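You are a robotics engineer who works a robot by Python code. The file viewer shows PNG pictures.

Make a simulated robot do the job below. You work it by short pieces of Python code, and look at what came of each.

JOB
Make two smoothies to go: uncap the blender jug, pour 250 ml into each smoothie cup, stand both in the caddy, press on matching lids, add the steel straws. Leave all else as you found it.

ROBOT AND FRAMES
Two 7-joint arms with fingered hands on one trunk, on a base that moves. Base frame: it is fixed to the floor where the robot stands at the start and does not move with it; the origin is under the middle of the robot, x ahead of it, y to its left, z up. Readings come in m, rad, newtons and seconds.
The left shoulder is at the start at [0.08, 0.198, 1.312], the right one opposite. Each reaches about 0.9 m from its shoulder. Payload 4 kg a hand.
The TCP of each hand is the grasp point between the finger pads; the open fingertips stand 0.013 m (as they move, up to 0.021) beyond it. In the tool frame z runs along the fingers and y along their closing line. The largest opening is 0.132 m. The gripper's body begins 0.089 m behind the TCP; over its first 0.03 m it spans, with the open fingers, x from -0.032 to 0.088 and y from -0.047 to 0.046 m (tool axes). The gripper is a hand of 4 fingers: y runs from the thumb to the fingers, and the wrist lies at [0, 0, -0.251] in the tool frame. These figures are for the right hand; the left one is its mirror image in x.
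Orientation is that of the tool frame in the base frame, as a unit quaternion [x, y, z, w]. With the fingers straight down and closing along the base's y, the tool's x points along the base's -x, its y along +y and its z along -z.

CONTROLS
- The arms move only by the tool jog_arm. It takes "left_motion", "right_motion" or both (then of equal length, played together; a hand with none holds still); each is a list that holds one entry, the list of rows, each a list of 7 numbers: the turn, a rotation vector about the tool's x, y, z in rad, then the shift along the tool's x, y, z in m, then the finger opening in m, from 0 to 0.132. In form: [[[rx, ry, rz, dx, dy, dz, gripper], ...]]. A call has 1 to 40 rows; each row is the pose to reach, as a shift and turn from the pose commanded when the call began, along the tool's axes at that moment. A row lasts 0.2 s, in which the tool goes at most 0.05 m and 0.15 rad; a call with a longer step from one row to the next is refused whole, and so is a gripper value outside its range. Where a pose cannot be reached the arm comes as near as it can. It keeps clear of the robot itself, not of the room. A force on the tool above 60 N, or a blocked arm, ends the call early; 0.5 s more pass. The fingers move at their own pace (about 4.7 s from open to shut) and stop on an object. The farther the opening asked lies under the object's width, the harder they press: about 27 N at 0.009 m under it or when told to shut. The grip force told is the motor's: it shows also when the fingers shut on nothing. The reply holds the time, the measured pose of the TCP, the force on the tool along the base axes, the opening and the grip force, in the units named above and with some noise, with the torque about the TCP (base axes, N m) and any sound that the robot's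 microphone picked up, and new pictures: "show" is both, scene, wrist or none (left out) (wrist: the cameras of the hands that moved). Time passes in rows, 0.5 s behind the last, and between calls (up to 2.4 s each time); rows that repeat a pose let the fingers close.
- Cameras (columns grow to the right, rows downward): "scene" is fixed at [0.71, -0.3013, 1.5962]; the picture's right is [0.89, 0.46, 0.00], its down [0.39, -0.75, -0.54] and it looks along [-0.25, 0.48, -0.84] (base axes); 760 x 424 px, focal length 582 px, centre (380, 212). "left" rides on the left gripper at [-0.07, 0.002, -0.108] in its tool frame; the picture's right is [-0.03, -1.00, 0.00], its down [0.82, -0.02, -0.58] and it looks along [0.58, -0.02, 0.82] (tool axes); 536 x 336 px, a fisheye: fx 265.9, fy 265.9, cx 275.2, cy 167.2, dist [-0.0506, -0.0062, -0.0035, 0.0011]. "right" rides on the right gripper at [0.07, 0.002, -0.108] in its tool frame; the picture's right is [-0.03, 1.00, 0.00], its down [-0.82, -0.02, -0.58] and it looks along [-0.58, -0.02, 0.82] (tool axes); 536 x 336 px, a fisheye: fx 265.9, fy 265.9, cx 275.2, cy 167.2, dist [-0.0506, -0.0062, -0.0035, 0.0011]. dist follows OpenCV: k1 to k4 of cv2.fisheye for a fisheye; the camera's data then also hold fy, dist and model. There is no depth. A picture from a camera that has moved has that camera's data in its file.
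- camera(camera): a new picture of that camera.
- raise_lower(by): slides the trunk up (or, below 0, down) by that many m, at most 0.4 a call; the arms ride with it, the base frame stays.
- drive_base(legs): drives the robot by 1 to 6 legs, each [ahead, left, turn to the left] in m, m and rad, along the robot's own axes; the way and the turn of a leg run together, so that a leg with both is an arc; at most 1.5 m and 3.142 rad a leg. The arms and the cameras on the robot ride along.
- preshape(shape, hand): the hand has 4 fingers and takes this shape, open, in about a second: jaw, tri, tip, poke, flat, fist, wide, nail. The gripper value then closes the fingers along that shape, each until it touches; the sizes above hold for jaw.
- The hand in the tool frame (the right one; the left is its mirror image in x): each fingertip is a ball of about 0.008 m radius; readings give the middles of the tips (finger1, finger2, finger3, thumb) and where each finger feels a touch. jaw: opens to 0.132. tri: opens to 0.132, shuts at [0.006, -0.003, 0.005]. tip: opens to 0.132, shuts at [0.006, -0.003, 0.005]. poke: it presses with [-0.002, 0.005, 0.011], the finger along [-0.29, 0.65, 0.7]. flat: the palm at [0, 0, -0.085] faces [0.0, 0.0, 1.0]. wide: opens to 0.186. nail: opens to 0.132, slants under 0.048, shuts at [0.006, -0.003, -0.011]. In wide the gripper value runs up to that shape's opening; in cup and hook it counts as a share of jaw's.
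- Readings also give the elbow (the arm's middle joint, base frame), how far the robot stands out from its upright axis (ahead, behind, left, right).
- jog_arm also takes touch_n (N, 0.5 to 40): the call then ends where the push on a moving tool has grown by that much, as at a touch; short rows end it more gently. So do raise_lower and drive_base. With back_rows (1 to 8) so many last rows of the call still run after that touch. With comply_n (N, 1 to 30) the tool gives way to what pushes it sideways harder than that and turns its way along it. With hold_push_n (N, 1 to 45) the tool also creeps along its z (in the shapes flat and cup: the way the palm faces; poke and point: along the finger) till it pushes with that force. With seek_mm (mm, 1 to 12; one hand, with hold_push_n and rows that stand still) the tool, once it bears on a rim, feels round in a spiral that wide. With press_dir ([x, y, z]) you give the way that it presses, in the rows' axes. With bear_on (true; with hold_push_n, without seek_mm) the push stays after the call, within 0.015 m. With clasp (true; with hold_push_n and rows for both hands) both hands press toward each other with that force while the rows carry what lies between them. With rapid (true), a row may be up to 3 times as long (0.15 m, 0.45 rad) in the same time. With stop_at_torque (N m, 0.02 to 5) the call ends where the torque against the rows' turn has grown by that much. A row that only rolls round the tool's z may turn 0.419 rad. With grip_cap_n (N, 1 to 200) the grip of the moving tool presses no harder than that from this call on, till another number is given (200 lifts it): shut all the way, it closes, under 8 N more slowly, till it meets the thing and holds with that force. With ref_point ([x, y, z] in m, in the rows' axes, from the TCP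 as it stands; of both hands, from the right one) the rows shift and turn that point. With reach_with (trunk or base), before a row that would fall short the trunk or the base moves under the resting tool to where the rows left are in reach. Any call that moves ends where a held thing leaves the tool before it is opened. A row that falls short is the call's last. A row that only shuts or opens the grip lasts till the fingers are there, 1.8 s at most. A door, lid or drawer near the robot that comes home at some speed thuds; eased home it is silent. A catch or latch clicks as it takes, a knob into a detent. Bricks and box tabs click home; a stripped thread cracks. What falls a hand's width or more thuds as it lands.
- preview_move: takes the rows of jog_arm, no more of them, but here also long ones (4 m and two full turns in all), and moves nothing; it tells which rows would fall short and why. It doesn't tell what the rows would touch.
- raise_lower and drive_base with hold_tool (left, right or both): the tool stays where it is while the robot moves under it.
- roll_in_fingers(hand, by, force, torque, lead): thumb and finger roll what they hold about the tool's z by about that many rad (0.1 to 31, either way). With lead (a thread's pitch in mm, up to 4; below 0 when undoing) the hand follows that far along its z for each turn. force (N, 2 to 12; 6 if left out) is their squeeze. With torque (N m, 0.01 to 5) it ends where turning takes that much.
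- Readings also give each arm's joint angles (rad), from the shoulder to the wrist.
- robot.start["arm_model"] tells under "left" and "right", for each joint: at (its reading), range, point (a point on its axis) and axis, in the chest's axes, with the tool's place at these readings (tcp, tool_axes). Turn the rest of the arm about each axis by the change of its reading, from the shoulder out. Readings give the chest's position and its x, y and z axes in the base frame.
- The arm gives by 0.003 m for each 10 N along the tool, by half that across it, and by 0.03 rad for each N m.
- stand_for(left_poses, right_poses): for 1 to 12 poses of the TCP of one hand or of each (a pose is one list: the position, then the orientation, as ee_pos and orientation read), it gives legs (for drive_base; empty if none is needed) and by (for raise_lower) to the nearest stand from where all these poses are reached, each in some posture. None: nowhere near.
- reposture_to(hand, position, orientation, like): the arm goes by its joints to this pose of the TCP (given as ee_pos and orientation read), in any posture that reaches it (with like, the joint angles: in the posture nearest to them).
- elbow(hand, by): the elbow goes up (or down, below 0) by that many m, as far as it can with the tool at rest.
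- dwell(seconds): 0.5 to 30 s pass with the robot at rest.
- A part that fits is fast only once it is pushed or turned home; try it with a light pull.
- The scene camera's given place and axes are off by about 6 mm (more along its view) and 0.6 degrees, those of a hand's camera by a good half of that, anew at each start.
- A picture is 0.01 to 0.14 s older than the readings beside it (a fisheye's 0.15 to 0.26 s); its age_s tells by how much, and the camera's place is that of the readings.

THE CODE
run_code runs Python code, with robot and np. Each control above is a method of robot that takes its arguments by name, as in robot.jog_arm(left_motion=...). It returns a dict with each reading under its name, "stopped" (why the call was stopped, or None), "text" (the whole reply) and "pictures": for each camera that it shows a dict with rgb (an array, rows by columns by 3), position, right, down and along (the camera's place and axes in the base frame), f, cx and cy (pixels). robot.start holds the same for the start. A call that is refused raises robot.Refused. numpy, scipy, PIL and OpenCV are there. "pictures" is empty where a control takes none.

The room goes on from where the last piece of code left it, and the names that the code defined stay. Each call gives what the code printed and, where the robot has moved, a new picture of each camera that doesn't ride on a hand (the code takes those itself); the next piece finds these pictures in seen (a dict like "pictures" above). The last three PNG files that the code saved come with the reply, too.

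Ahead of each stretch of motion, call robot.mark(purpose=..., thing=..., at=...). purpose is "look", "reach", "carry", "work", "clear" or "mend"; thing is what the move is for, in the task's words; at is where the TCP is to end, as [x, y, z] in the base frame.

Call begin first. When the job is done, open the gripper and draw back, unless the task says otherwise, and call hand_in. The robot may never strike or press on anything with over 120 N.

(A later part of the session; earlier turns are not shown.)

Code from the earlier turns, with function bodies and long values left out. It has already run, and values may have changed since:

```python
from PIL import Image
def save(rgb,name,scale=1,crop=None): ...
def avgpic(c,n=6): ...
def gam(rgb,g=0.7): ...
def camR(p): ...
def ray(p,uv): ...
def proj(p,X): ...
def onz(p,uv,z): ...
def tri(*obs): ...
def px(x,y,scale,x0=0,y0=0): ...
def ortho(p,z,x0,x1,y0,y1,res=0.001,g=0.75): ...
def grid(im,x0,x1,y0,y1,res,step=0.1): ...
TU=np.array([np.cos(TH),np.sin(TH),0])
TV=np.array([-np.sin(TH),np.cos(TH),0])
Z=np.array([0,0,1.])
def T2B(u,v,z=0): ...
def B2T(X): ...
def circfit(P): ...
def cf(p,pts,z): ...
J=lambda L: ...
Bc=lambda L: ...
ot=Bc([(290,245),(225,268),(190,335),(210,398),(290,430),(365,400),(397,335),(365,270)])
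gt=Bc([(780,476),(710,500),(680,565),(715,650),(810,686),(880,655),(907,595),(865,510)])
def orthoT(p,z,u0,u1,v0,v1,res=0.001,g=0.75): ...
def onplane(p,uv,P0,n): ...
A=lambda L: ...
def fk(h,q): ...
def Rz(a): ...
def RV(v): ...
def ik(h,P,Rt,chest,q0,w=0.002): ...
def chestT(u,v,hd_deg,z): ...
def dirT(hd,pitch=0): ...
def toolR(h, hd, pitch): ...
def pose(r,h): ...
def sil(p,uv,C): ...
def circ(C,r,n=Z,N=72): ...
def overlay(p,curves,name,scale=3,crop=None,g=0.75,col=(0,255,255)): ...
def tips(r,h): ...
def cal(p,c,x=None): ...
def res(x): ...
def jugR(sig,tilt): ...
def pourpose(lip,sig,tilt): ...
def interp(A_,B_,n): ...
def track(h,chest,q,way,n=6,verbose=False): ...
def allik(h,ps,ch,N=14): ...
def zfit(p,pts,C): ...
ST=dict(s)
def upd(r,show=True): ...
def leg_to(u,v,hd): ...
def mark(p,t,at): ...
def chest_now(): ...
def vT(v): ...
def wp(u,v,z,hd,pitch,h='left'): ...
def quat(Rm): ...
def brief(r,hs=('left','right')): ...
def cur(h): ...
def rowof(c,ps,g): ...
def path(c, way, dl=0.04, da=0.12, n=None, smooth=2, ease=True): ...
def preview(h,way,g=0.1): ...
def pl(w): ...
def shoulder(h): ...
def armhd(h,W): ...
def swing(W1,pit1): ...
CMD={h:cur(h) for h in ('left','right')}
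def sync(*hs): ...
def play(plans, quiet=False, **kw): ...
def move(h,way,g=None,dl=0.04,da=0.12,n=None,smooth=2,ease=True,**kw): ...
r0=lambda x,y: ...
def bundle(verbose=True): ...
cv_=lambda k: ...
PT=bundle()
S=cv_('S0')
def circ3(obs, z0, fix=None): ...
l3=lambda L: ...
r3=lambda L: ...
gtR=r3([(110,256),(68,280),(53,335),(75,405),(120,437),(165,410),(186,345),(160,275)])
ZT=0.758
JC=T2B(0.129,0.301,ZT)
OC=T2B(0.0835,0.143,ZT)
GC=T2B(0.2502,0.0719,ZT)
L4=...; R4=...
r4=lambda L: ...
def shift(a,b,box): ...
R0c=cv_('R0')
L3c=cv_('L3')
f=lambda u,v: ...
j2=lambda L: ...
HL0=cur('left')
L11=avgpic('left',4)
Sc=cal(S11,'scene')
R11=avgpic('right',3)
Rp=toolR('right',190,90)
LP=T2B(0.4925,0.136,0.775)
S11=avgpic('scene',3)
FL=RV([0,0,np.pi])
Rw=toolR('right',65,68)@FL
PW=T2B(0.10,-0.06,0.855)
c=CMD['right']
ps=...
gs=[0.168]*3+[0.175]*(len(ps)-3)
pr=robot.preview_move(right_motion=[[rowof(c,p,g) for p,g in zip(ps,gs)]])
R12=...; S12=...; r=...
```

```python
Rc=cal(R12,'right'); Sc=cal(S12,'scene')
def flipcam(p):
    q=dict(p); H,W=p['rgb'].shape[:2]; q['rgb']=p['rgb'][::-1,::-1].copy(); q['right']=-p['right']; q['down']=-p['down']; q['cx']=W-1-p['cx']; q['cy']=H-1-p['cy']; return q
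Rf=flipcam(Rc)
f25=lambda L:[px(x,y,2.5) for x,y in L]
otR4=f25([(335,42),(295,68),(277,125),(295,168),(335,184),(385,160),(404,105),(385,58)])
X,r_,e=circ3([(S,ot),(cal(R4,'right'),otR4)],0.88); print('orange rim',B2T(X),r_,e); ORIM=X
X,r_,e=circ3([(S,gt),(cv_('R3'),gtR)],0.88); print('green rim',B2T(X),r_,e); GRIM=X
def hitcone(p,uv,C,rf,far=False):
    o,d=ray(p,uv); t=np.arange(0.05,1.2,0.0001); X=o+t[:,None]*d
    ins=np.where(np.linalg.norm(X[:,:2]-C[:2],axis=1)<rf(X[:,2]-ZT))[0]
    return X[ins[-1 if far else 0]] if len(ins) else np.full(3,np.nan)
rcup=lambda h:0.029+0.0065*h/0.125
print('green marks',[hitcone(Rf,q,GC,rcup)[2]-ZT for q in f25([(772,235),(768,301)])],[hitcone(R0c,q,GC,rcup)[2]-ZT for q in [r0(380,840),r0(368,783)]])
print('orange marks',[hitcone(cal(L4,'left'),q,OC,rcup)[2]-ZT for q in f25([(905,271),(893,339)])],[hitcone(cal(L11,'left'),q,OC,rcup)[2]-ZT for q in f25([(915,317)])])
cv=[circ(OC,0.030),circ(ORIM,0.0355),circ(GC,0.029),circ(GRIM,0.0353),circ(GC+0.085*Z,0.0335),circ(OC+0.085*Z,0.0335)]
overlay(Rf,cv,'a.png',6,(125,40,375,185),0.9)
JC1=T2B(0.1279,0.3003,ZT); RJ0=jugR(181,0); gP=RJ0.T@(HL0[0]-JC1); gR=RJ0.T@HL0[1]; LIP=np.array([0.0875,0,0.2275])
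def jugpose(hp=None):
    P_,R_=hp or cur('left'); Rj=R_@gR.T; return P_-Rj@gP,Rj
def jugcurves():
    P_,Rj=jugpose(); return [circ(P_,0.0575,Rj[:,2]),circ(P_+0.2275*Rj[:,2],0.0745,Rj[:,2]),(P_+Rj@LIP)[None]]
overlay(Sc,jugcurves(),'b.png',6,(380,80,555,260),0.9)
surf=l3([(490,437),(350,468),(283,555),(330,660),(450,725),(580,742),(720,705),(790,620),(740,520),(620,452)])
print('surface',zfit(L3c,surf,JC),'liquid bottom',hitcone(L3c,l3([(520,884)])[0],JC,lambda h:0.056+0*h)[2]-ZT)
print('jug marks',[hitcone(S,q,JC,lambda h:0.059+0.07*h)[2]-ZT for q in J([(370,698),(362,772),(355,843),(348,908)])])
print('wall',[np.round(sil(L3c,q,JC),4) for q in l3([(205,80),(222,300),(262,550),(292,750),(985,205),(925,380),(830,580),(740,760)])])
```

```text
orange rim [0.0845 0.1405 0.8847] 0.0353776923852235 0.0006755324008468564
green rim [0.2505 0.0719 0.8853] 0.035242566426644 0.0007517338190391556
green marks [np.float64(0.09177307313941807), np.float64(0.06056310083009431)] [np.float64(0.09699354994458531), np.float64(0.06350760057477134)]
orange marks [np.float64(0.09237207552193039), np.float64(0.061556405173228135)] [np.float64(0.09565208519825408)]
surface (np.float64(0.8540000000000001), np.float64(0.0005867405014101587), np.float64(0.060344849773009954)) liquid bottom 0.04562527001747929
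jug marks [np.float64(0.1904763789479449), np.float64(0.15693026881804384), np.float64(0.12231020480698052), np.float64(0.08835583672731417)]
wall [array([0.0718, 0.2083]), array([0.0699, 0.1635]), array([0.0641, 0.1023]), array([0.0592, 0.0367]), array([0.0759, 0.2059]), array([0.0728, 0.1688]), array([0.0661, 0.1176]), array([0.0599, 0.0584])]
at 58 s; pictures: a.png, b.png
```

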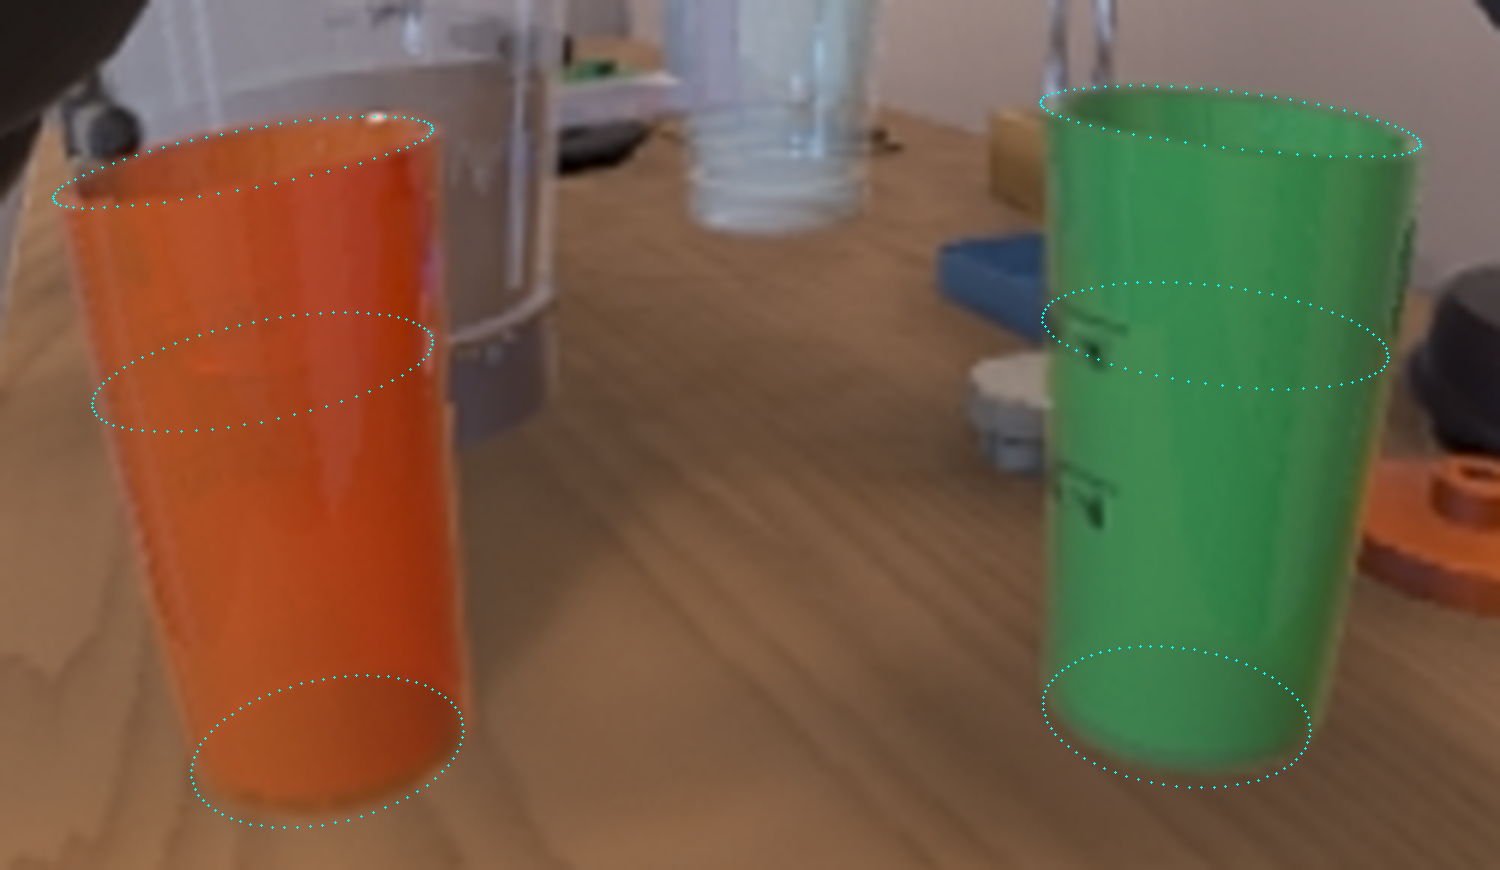

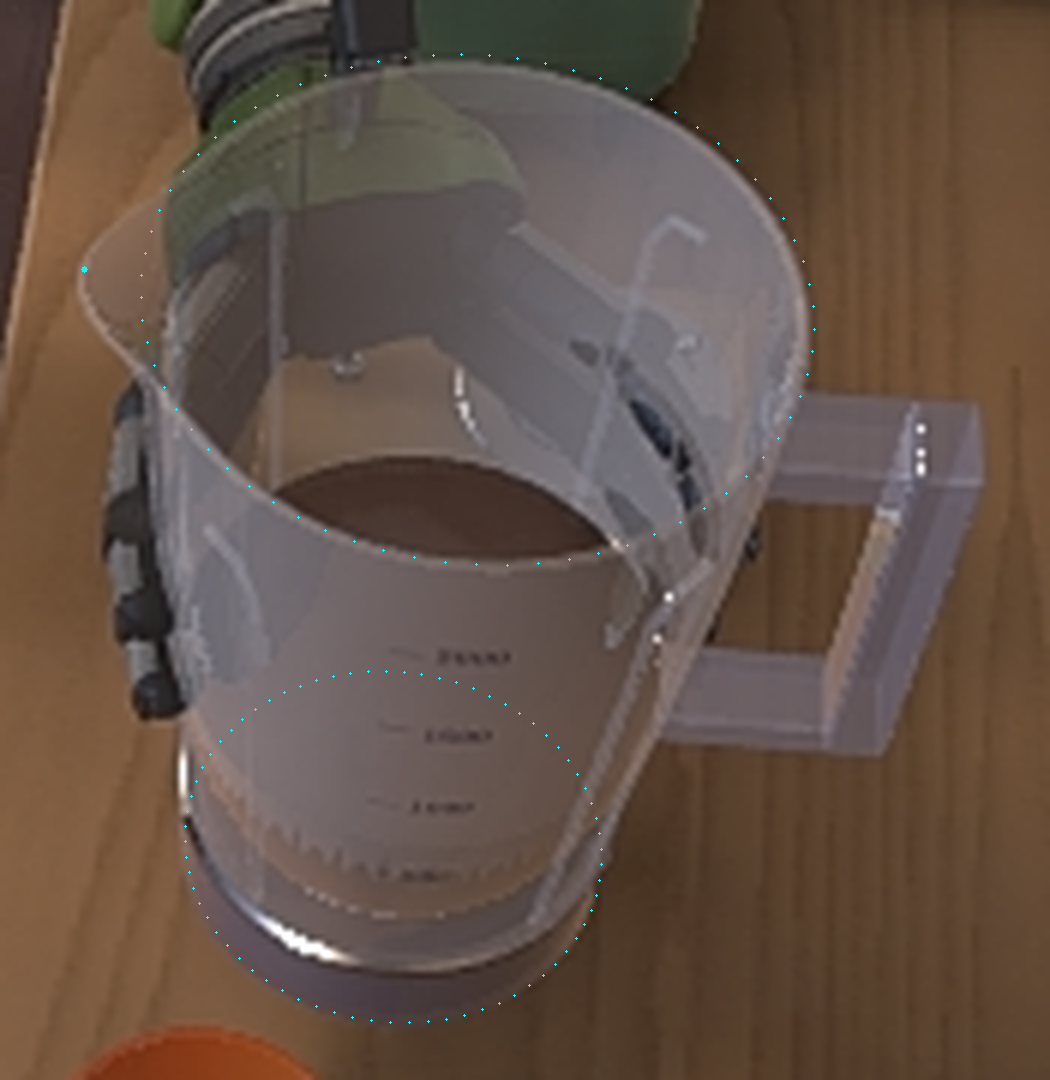

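```python
hh=np.arange(0.0425,0.2275,0.001); rr=0.057+0.015*(hh-0.042)/0.1855
def vmax(tilt,rl=0.072,head=0):
    t=np.radians(tilt); x0=rl-((0.2275-hh)*np.cos(t)+head)/np.sin(t); a=np.arccos(np.clip(x0/rr,-1,1))
    return float((rr**2*(a-np.sin(a)*np.cos(a))).sum()*0.001*1e6)
print([(t,round(vmax(t)),round(vmax(t,0.0875))) for t in range(56,86,2)])
def jugpts(hp):
    P_,Rj=jugpose(hp); return np.vstack([circ(P_+h_*Rj[:,2],0.058+0.0725*h_,Rj[:,2],37) for h_ in np.linspace(0,0.2275,24)]+[(P_+Rj@LIP)[None]])
def dcyl(X,C,r_,top):
    a=np.linalg.norm(X[:,:2]-C[:2],axis=1)-r_; b=X[:,2]-top
    return np.where((a<0)&(b<0),np.maximum(a,b),np.hypot(np.maximum(a,0),np.maximum(b,0))).min()
def jugcheck(ps,q=None):
    q=np.array(ST['left_joint angles']) if q is None else q
    for p in ps:
        X=jugpts(p); q,e,pts=ik('left',*p,chest_now(),q,0.01); P_,Rj=jugpose(p)
        print('tilt %.0f'%np.degrees(np.arccos(Rj[2,2])),'lip',B2T(P_+Rj@LIP).round(3),'table %.3f or %.3f gr %.3f cap %.3f'%(X[:,2].min()-ZT,dcyl(X,ORIM,0.0355,0.885),dcyl(X,GRIM,0.0355,0.885),dcyl(X,PT['wcap'],0.025,0.785)),'wr',B2T(pts[5]).round(2),q.round(2),'%.3f'%e)
    return q
SO=-142; lipO=ORIM+0.019*Z-0.006*dirT(SO)
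SG=-142; lipG=GRIM+0.019*Z-0.006*dirT(SG)
c=CMD['left']; e_=pourpose(lipO+0.004*Z,SO,56)
mid=interp(c,e_,2)[0]; mid=(mid[0]+0.022*Z+0.005*TV,mid[1])
psO=path(c,[mid,e_],0.02,0.075,smooth=5)
q=jugcheck(psO); q=jugcheck([pourpose(lipO,SO,t) for t in (60,68,76)]+[pourpose(lipG,SG,t) for t in (60,72,84)],q)
preview('left',psO+[pourpose(lipO,SO,t) for t in (60,68,76)]+[pourpose(lipG,SG,t) for t in (60,72,84)]);
```

```text
[(56, 970, 694), (58, 878, 602), (60, 787, 514), (62, 698, 432), (64, 611, 355), (66, 529, 283), (68, 450, 218), (70, 375, 160), (72, 305, 109), (74, 240, 66), (76, 180, 33), (78, 126, 10), (80, 79, 0), (82, 40, 0), (84, 10, 0)]
tilt 2 lip [0.039 0.295 1.003] table 0.018 or 0.064 gr 0.156 cap 0.111 wr [0.05 0.53 0.93] [-0.43 -0.65  0.74  1.23 -1.91  1.27  2.52] 0.000
tilt 5 lip [0.038 0.286 1.002] table 0.019 or 0.062 gr 0.151 cap 0.101 wr [0.05 0.53 0.93] [-0.46 -0.67  0.74  1.26 -1.86  1.18  2.5 ] 0.000
tilt 9 lip [0.037 0.276 1.   ] table 0.021 or 0.060 gr 0.146 cap 0.092 wr [0.04 0.52 0.93] [-0.5  -0.69  0.73  1.29 -1.81  1.08  2.48] 0.000
tilt 13 lip [0.037 0.266 0.998] table 0.023 or 0.059 gr 0.141 cap 0.083 wr [0.04 0.51 0.94] [-0.54 -0.7   0.73  1.31 -1.76  0.98  2.45] 0.000
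tilt 16 lip [0.037 0.257 0.995] table 0.026 or 0.059 gr 0.135 cap 0.076 wr [0.03 0.5  0.94] [-0.59 -0.7   0.72  1.34 -1.7   0.88  2.41] 0.000
tilt 20 lip [0.038 0.247 0.992] table 0.029 or 0.058 gr 0.130 cap 0.071 wr [0.03 0.49 0.94] [-0.63 -0.7   0.7   1.36 -1.63  0.78  2.36] 0.000
tilt 23 lip [0.04  0.237 0.988] table 0.032 or 0.056 gr 0.125 cap 0.066 wr [0.02 0.48 0.94] [-0.68 -0.69  0.67  1.38 -1.55  0.68  2.29] 0.000
tilt 27 lip [0.042 0.227 0.982] table 0.034 or 0.055 gr 0.120 cap 0.062 wr [0.02 0.47 0.94] [-0.73 -0.67  0.63  1.41 -1.45  0.58  2.2 ] 0.000
tilt 30 lip [0.045 0.217 0.976] table 0.036 or 0.053 gr 0.115 cap 0.058 wr [0.01 0.46 0.94] [-0.78 -0.63  0.57  1.44 -1.33  0.49  2.08] 0.000
tilt 34 lip [0.049 0.207 0.968] table 0.037 or 0.050 gr 0.110 cap 0.055 wr [0.01 0.45 0.93] [-0.83 -0.57  0.48  1.47 -1.17  0.41  1.92] 0.000
tilt 37 lip [0.054 0.197 0.96 ] table 0.038 or 0.047 gr 0.104 cap 0.051 wr [0.01 0.44 0.93] [-0.88 -0.5   0.37  1.52 -0.94  0.35  1.68] 0.000
tilt 41 lip [0.059 0.186 0.95 ] table 0.039 or 0.042 gr 0.097 cap 0.047 wr [0.01 0.43 0.92] [-0.92 -0.43  0.26  1.54 -0.64  0.31  1.35] 0.001
tilt 44 lip [0.064 0.176 0.94 ] table 0.040 or 0.036 gr 0.090 cap 0.044 wr [0.   0.42 0.91] [-0.96 -0.38  0.21  1.53 -0.33  0.32  0.98] 0.001
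tilt 48 lip [0.071 0.167 0.931] table 0.042 or 0.031 gr 0.083 cap 0.041 wr [0.   0.41 0.9 ] [-1.   -0.34  0.19  1.49 -0.08  0.37  0.66] 0.000
tilt 51 lip [0.078 0.157 0.921] table 0.044 or 0.026 gr 0.076 cap 0.039 wr [0.   0.4  0.89] [-1.04 -0.3   0.18  1.44  0.07  0.45  0.41] 0.000
tilt 55 lip [0.086 0.148 0.912] table 0.046 or 0.020 gr 0.069 cap 0.039 wr [0.   0.38 0.88] [-1.07 -0.26  0.17  1.38  0.16  0.53  0.23] 0.000
tilt 56 lip [0.089 0.144 0.908] table 0.047 or 0.019 gr 0.066 cap 0.039 wr [0.   0.38 0.88] [-1.08 -0.24  0.17  1.35  0.18  0.57  0.17] 0.000
tilt 60 lip [0.089 0.144 0.904] table 0.058 or 0.018 gr 0.067 cap 0.048 wr [0.01 0.38 0.88] [-1.07 -0.24  0.17  1.36  0.13  0.57  0.14] 0.000
tilt 68 lip [0.089 0.144 0.904] table 0.088 or 0.019 gr 0.073 cap 0.076 wr [0.01 0.38 0.89] [-1.06 -0.26  0.18  1.4   0.06  0.56  0.08] 0.000
tilt 76 lip [0.089 0.144 0.904] table 0.120 or 0.019 gr 0.079 cap 0.105 wr [0.01 0.38 0.9 ] [-1.06 -0.28  0.2   1.44 -0.    0.54  0.01] 0.000
tilt 60 lip [0.255 0.076 0.904] table 0.058 or 0.127 gr 0.018 cap 0.074 wr [0.17 0.31 0.88] [-0.91  0.45 -0.03  0.7  -0.24  0.74  0.42] 0.001
tilt 72 lip [0.255 0.076 0.904] table 0.104 or 0.124 gr 0.019 cap 0.106 wr [0.17 0.31 0.9 ] [-0.9   0.39  0.02  0.81 -0.32  0.69  0.31] 0.000
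tilt 84 lip [0.255 0.076 0.904] table 0.146 or 0.120 gr 0.019 cap 0.134 wr [0.17 0.31 0.92] [-0.9   0.33  0.05  0.9  -0.41  0.65  0.22] 0.000
every row is in reach
left fingertips at the last pose, as now bent (base frame): [[0.811, 0.126, 1.051], [0.828, 0.157, 1.044], [0.851, 0.126, 0.915], [0.834, 0.094, 0.914]]
at 58 s; pictures: scene
```

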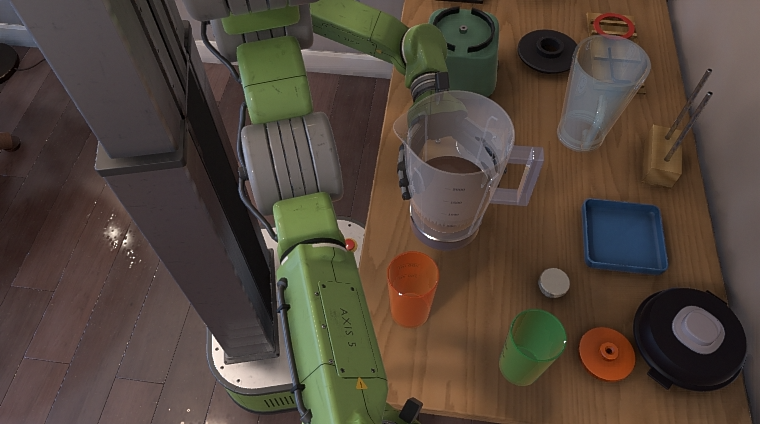

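```python
c=CMD['left']; e_=pourpose(lipO+0.006*Z,SO,50)
mid=interp(c,e_,2)[0]; mid=(mid[0]+0.014*Z+0.005*TV,mid[1])
psO=path(c,[mid,e_],0.02,0.065,smooth=5)
q=jugcheck(psO[::3]+psO[-1:])
pr=preview('left',psO+[pourpose(lipO,SO,t) for t in (60,68,76)])
if pr['text'].startswith('every'):
    mark('carry','blender jug',e_[0])
    r=play({'left':(psO+[e_]*5,0.10)})
    R13=avgpic('right',4); S13=avgpic('scene',4); L13=avgpic('left',4)
    overlay(cal(S13,'scene'),jugcurves(),'a.png',5,(360,150,620,350),0.9)
    overlay(flipcam(cal(R13,'right')),jugcurves(),'b.png',5,(110,0,380,190),0.9)
    save(L13['rgb'],'c.png',2.5)
    P_,Rj=jugpose(); print('lip',B2T(P_+Rj@LIP),np.degrees(np.arccos(Rj[2,2])))
```

```text
tilt 2 lip [0.04  0.296 1.002] table 0.018 or 0.064 gr 0.156 cap 0.111 wr [0.05 0.53 0.92] [-0.42 -0.65  0.73  1.23 -1.91  1.28  2.52] 0.000
tilt 11 lip [0.039 0.269 0.994] table 0.018 or 0.058 gr 0.141 cap 0.086 wr [0.04 0.51 0.93] [-0.53 -0.68  0.72  1.29 -1.76  1.    2.45] 0.000
tilt 20 lip [0.042 0.242 0.984] table 0.021 or 0.054 gr 0.126 cap 0.065 wr [0.02 0.49 0.93] [-0.66 -0.68  0.66  1.35 -1.56  0.72  2.32] 0.000
tilt 28 lip [0.05  0.214 0.967] table 0.023 or 0.047 gr 0.111 cap 0.049 wr [0.01 0.46 0.92] [-0.8  -0.59  0.51  1.42 -1.22  0.46  2.02] 0.000
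tilt 37 lip [0.062 0.185 0.945] table 0.023 or 0.035 gr 0.092 cap 0.035 wr [0.   0.43 0.91] [-0.94 -0.44  0.32  1.45 -0.5   0.33  1.25] 0.001
tilt 46 lip [0.08  0.157 0.921] table 0.026 or 0.023 gr 0.072 cap 0.025 wr [0.   0.39 0.88] [-1.05 -0.36  0.33  1.3   0.11  0.48  0.45] 0.001
tilt 50 lip [0.089 0.144 0.91 ] table 0.028 or 0.016 gr 0.062 cap 0.023 wr [0.   0.38 0.87] [-1.09 -0.31  0.32  1.22  0.22  0.59  0.23] 0.000
every row is in reach
left fingertips at the last pose, as now bent (base frame): [[0.642, 0.15, 1.034], [0.658, 0.18, 1.022], [0.672, 0.134, 0.897], [0.655, 0.102, 0.9]]
t 62.3 stopped None chest z 1.3353
left T [0.2019 0.2269 0.9098] F [-0.5, 0.2, -14.9] M [-0.23, 0.18, -0.03] w 0.122 g 27.1 q [-1.096, -0.208, 0.105, 1.374, 0.267, 0.55, 0.202]
   left_mean force : [0.02, -0.09, -14.23]
   left_touch : [[-0.0191, 0.0619, -0.0043], [0.0185, 0.059, 0.0009], [0.0182, -0.0672, 0.0047], [-0.0185, -0.0675, -0.0223]]
   right_mean force : [0.13, -0.01, -0.24]
   left joints allow a turn about the tool's z of : [3.142, -2.793]
lip [0.0894 0.1427 0.9106] 49.844029446693675
at 62 s; pictures: scene, a.png, b.png, c.png
```

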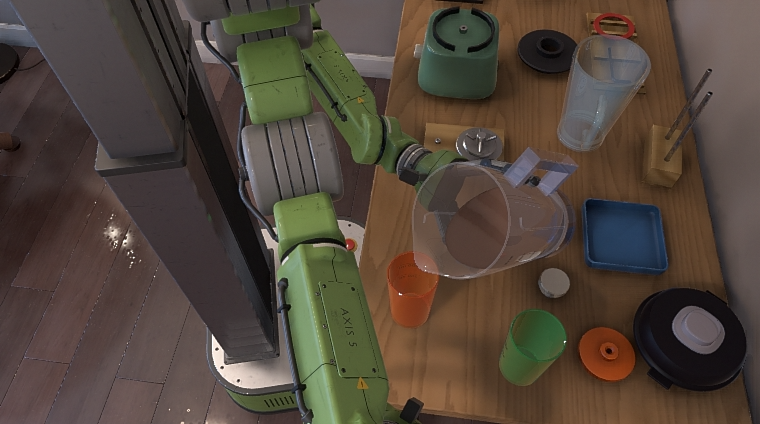

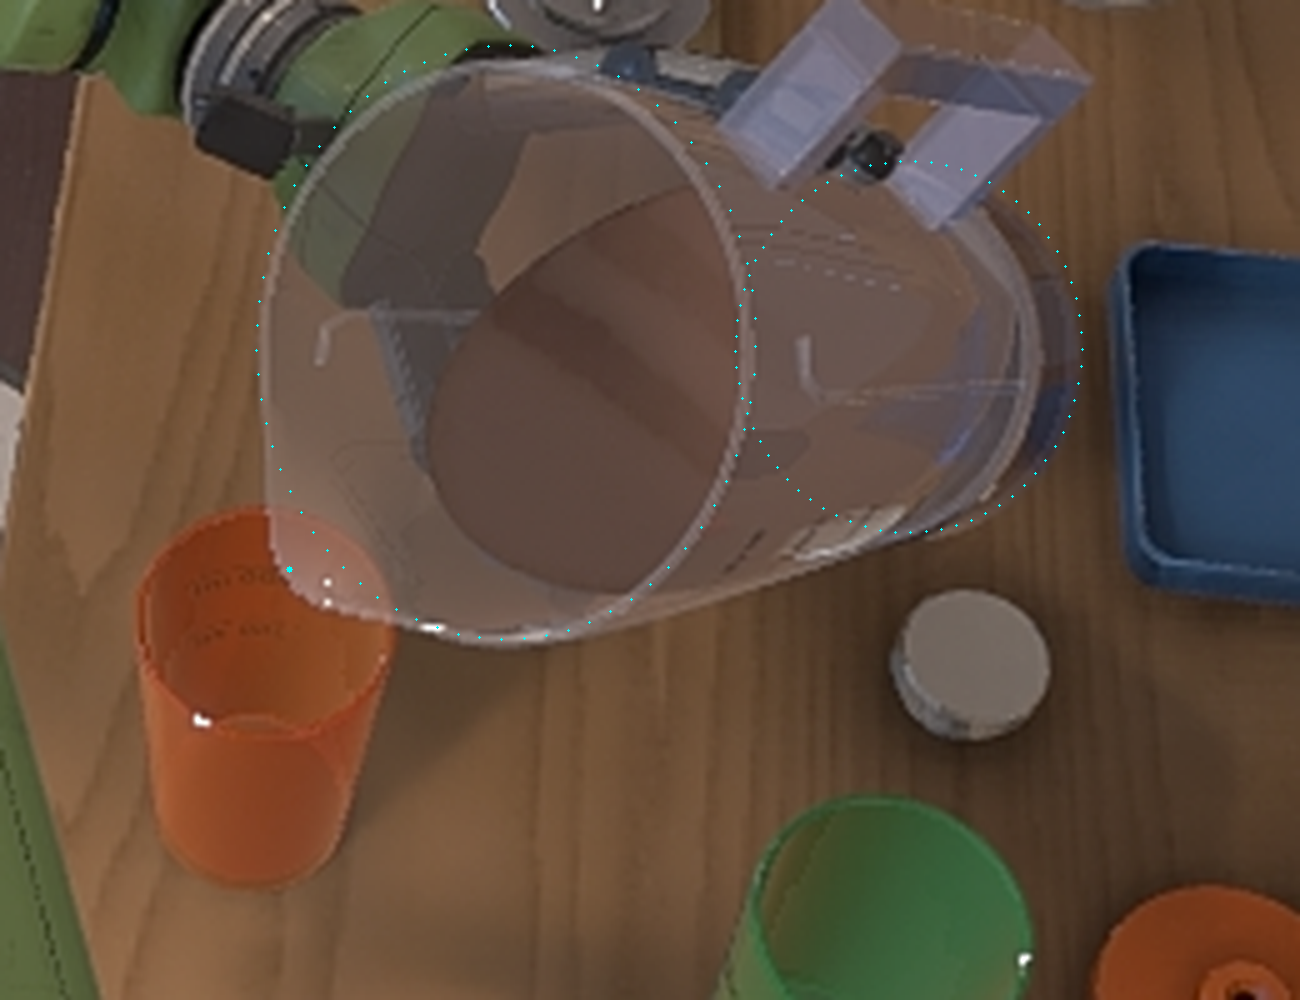

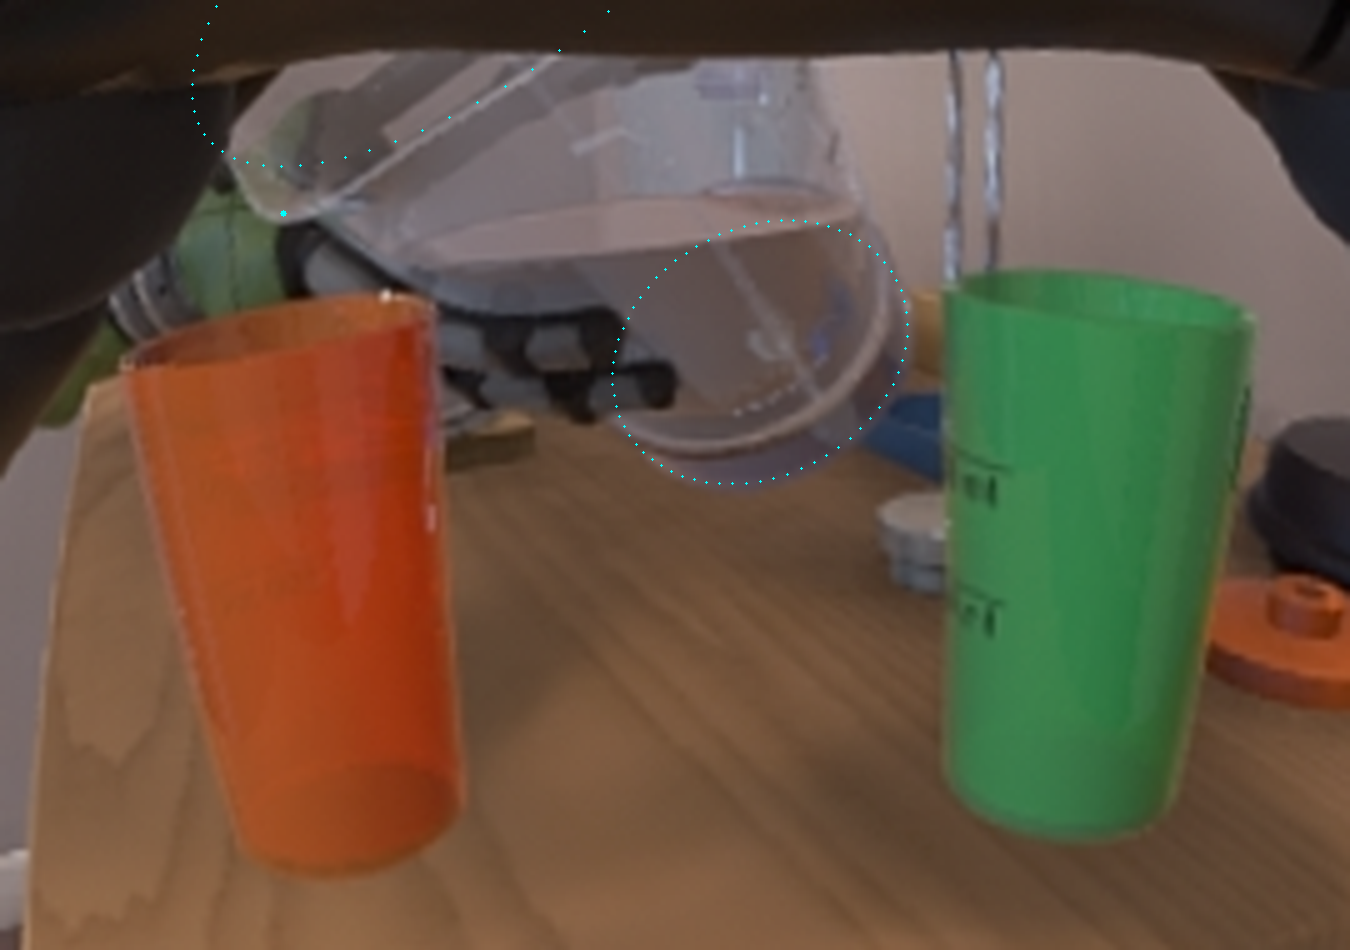

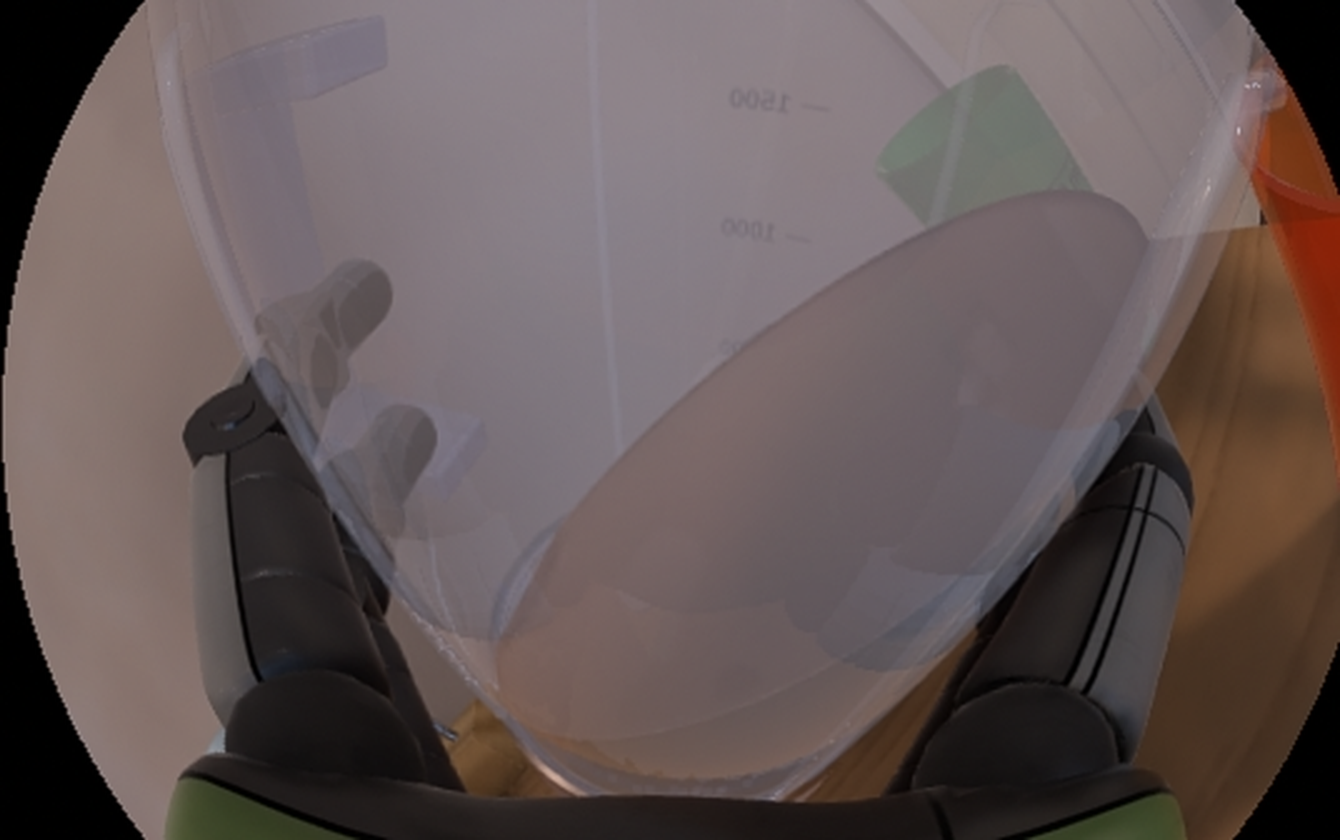

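```python
TILT=50; LOG=[]
def lipat(lip,t): return lip+Z*np.interp(t,[50,60,70],[0.006,-0.001,-0.003])
def tilt_to(lip,sig,ts,hold=0,show='both'):
    global TILT
    ts=list(ts)+[ts[-1]]*hold
    r=play({'left':([pourpose(lipat(lip,t),sig,t) for t in ts],0.10)},quiet=True); TILT=ts[-1]
    P_,Rj=jugpose(); m=np.degrees(np.arccos(Rj[2,2]))
    print('t',r['t'],'cmd',TILT,'tilt %.2f'%m,'lip',B2T(P_+Rj@LIP),'F',r.get('left_mean force',r['left_ft_force']),'stopped',r['stopped'],r.get('heard'),[k for k in r if 'reach' in k])
    LOG.append((r['t'],TILT,m,r.get('left_mean force'))); return r
def look(C,n=3,cropS=(375,215,495,335),cropR=(120,20,270,185)):
    Rr=avgpic('right',n); Ss=avgpic('scene',n)
    cv=[circ(np.r_[C[:2],0.850],0.0322,N=24)]
    overlay(cal(Ss,'scene'),cv,'a.png',8,cropS,0.9); overlay(flipcam(cal(Rr,'right')),cv,'b.png',960/(cropR[3]-cropR[1]),cropR,0.9)
    a=Image.open('a.png');b=Image.open('b.png'); im=Image.new('RGB',(a.width+b.width,960)); im.paste(a,(0,0)); im.paste(b,(a.width,0))
    import os; os.remove('a.png'); os.remove('b.png'); im.save('c.png'); return Ss,Rr
mark('work','pour into the orange smoothie cup',pourpose(lipO,SO,69)[0])
r=tilt_to(lipO,SO,[51,52.5,54,55.3,56.4,57.3,58,58.6,59.1,59.6,60],2)
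Sa,Ra=look(ORIM)
```

```text
t 65.0 cmd 60 tilt 60.15 lip [0.0877 0.1434 0.9028] F [0.4, 0.2, -14.24] stopped None None []
at 65 s; pictures: scene, c.png
```

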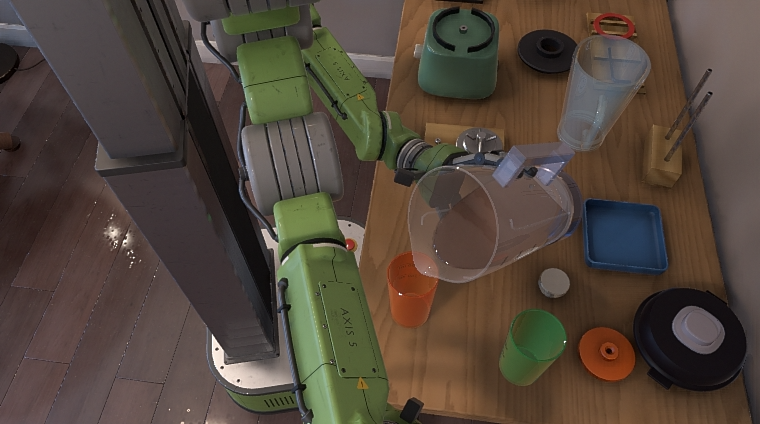

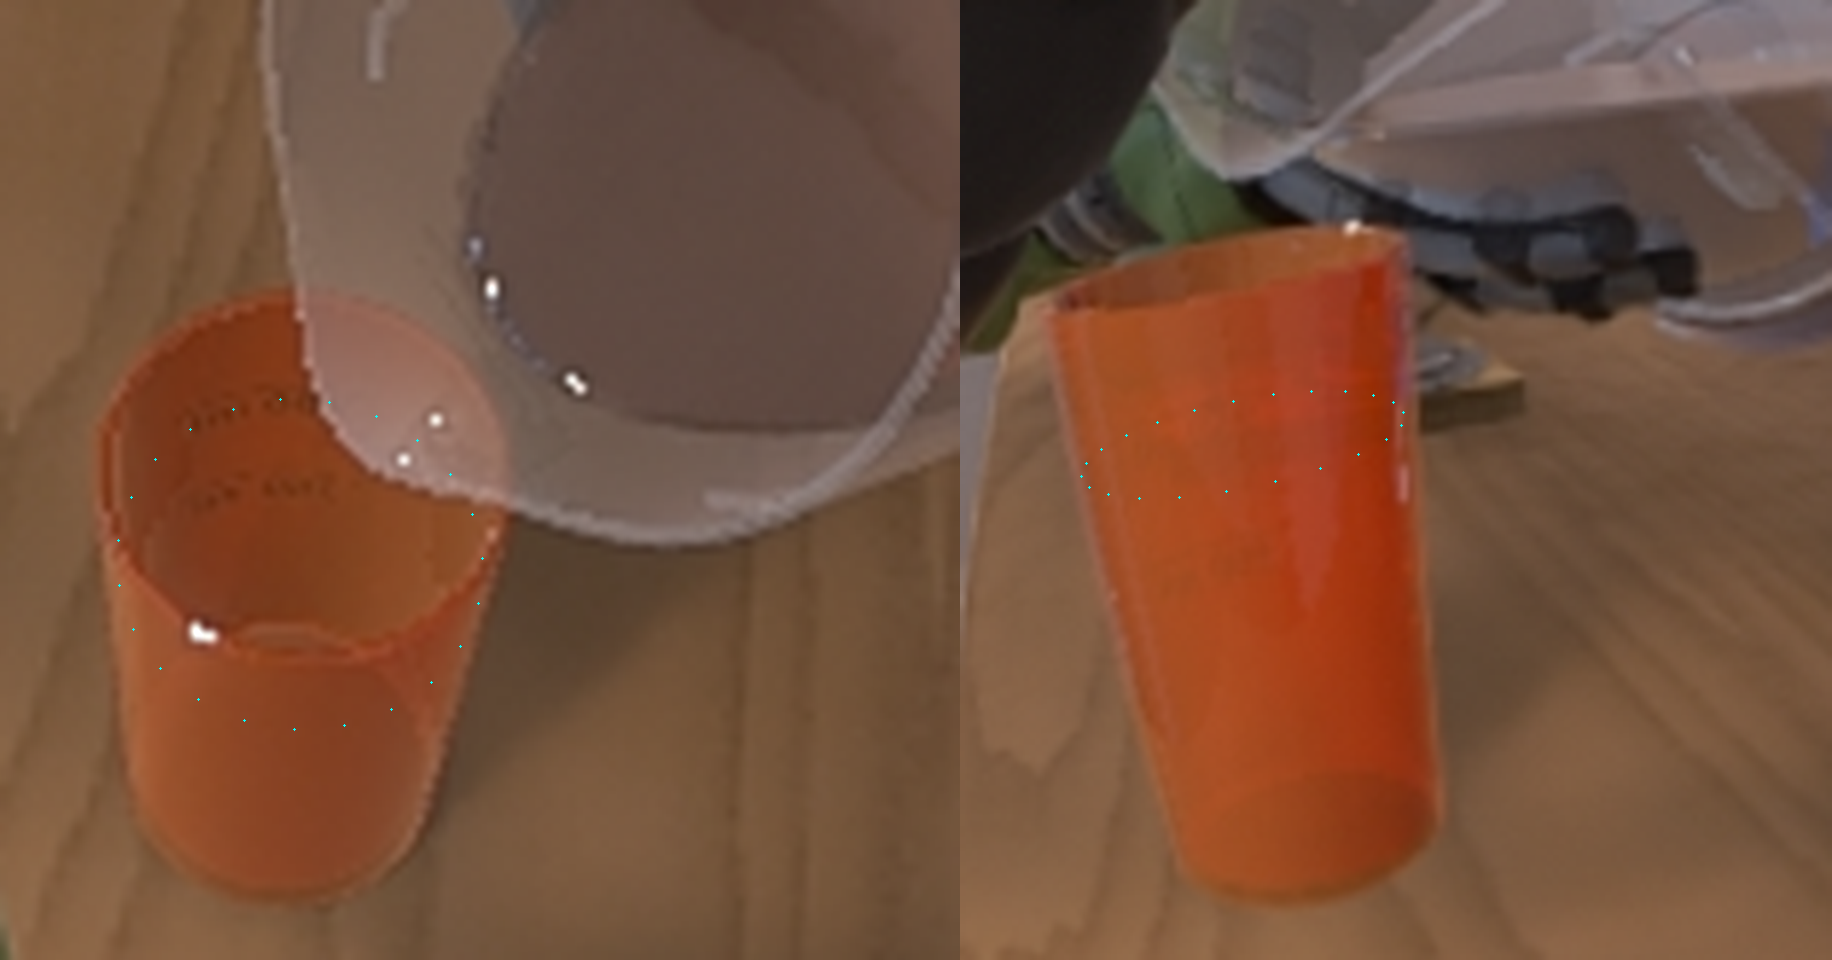

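```python
r=tilt_to(lipO,SO,np.linspace(60.6,65.5,10),3)
Sb,Rb=look(ORIM,2)
```

```text
t 68.1 cmd 65.5 tilt 65.52 lip [0.0882 0.1439 0.9015] F [0.11, 0.2, -13.89] stopped None None []
at 69 s; pictures: scene, c.png
```

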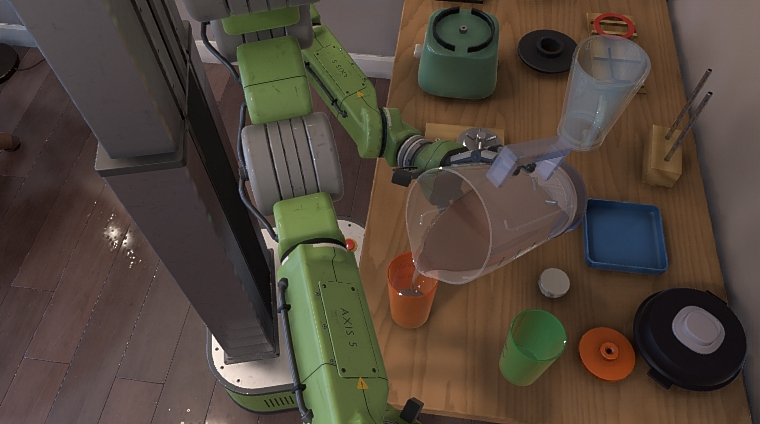

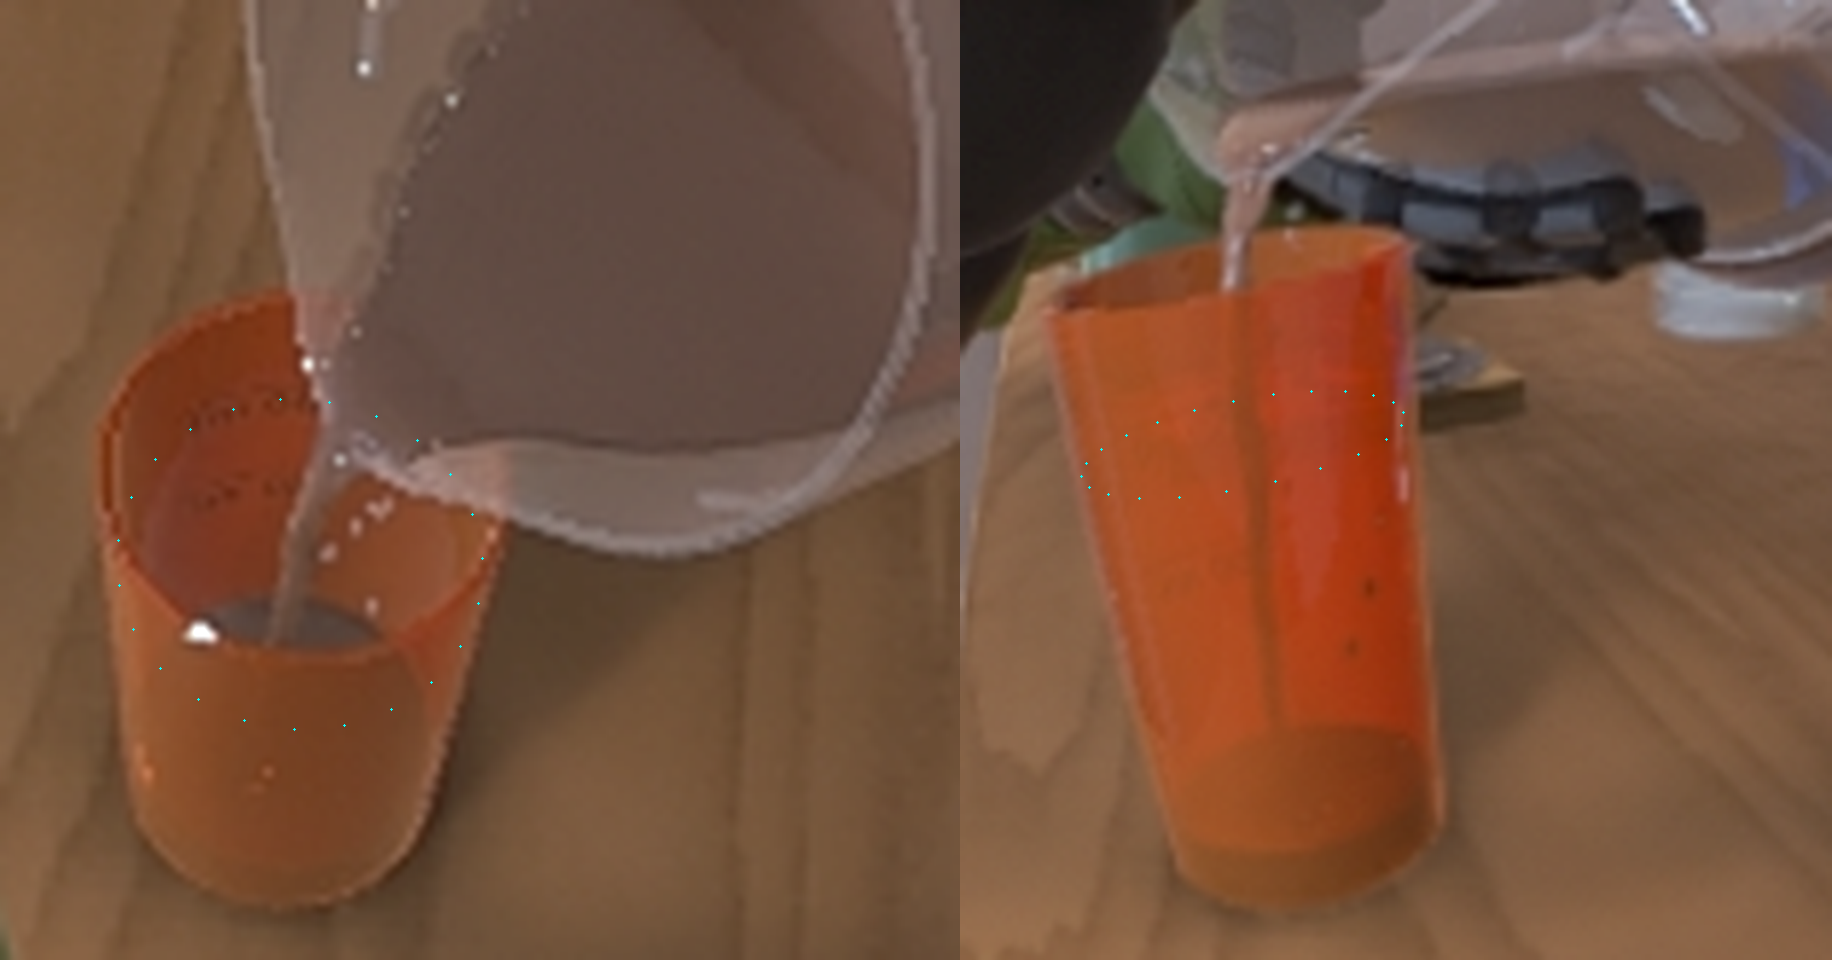

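```python
from scipy.ndimage import map_coordinates, gaussian_filter1d
zs=np.arange(0.762,0.880,0.00025)
rin=lambda z:0.0277+0.006*(z-ZT)/0.127
def ml(z): return 250+np.sign(z-0.850)*np.pi*np.mean(rin(np.linspace(0.850,z,20))**2)*abs(z-0.850)*1e6*1.01
def profile(p,C,azs):
    out=0
    for a in azs:
        X=np.r_[C[:2],0]+np.outer(rin(zs),dirT(a))+np.outer(zs,Z); uv=proj(p,X)
        out=out+np.stack([map_coordinates(p['rgb'][:,:,k].astype(float),[uv[:,1],uv[:,0]],order=1) for k in range(3)],1)
    return out/len(azs)
def camaz(p,C): d=p['position']-C; return np.degrees(np.arctan2(d@TV,d@TU))
def levelS(p,C,k):
    p=cal(p,'scene'); a=camaz(p,C)+180; pr=profile(p,C,np.arange(a+25,a+50,3))
    ch_=pr[:,k]-pr[:,2] if k==0 else pr[:,1]-pr[:,0]
    g=gaussian_filter1d(ch_,12,order=1); return zs[np.argmax(g)]
def levelR(p,ref,C,k,z0):
    p=cal(p,'right'); ref=cal(ref,'right'); a=camaz(p,C); az=np.arange(a-45,a+46,5)
    d=profile(p,C,az)[:,k]/profile(ref,C,az)[:,k]; g=gaussian_filter1d(d,5,order=1); g[abs(zs-z0)>0.006]=-1
    return zs[np.argmax(g)]
def gauge(C,k,ref):
    global lastS,lastR
    lastS=robot.camera(camera='scene')['pictures']['scene']; lastR=robot.camera(camera='right')['pictures']['right']
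    a=levelS(lastS,C,k); b=levelR(lastR,ref,C,k,a); print('   level scene %.4f (%.0f ml) right %.4f (%.0f ml)'%(a,ml(a),b,ml(b))); return ml(a),ml(b)
print(ml(0.819),ml(0.763))
a=levelS(Sb,ORIM,0); print(a,levelR(Rb,Ra,ORIM,0,a))
gauge(ORIM,0,Ra)
lip0=lipO; lipO=ORIM+0.019*Z+0.003*dirT(SO)
ts=np.linspace(65.8,68,8)
r=play({'left':([pourpose(lipat(lip0+(lipO-lip0)*min(1,(i+1)/7),t),SO,t) for i,t in enumerate(list(ts)+[68]*3)],0.10)},quiet=True); TILT=68
print(r['t'],r['left_mean force']); gauge(ORIM,0,Ra)
Sc_,Rc_=look(ORIM,1)
```

```text
153.5277671418295 1.2673225849233347
0.7769999999999984 0.7734999999999987
   level scene 0.7925 (78 ml) right 0.7925 (78 ml)
74.1 [-0.09, 0.15, -13.14]
   level scene 0.8077 (121 ml) right 0.8095 (126 ml)
at 75 s; pictures: scene, c.png
```

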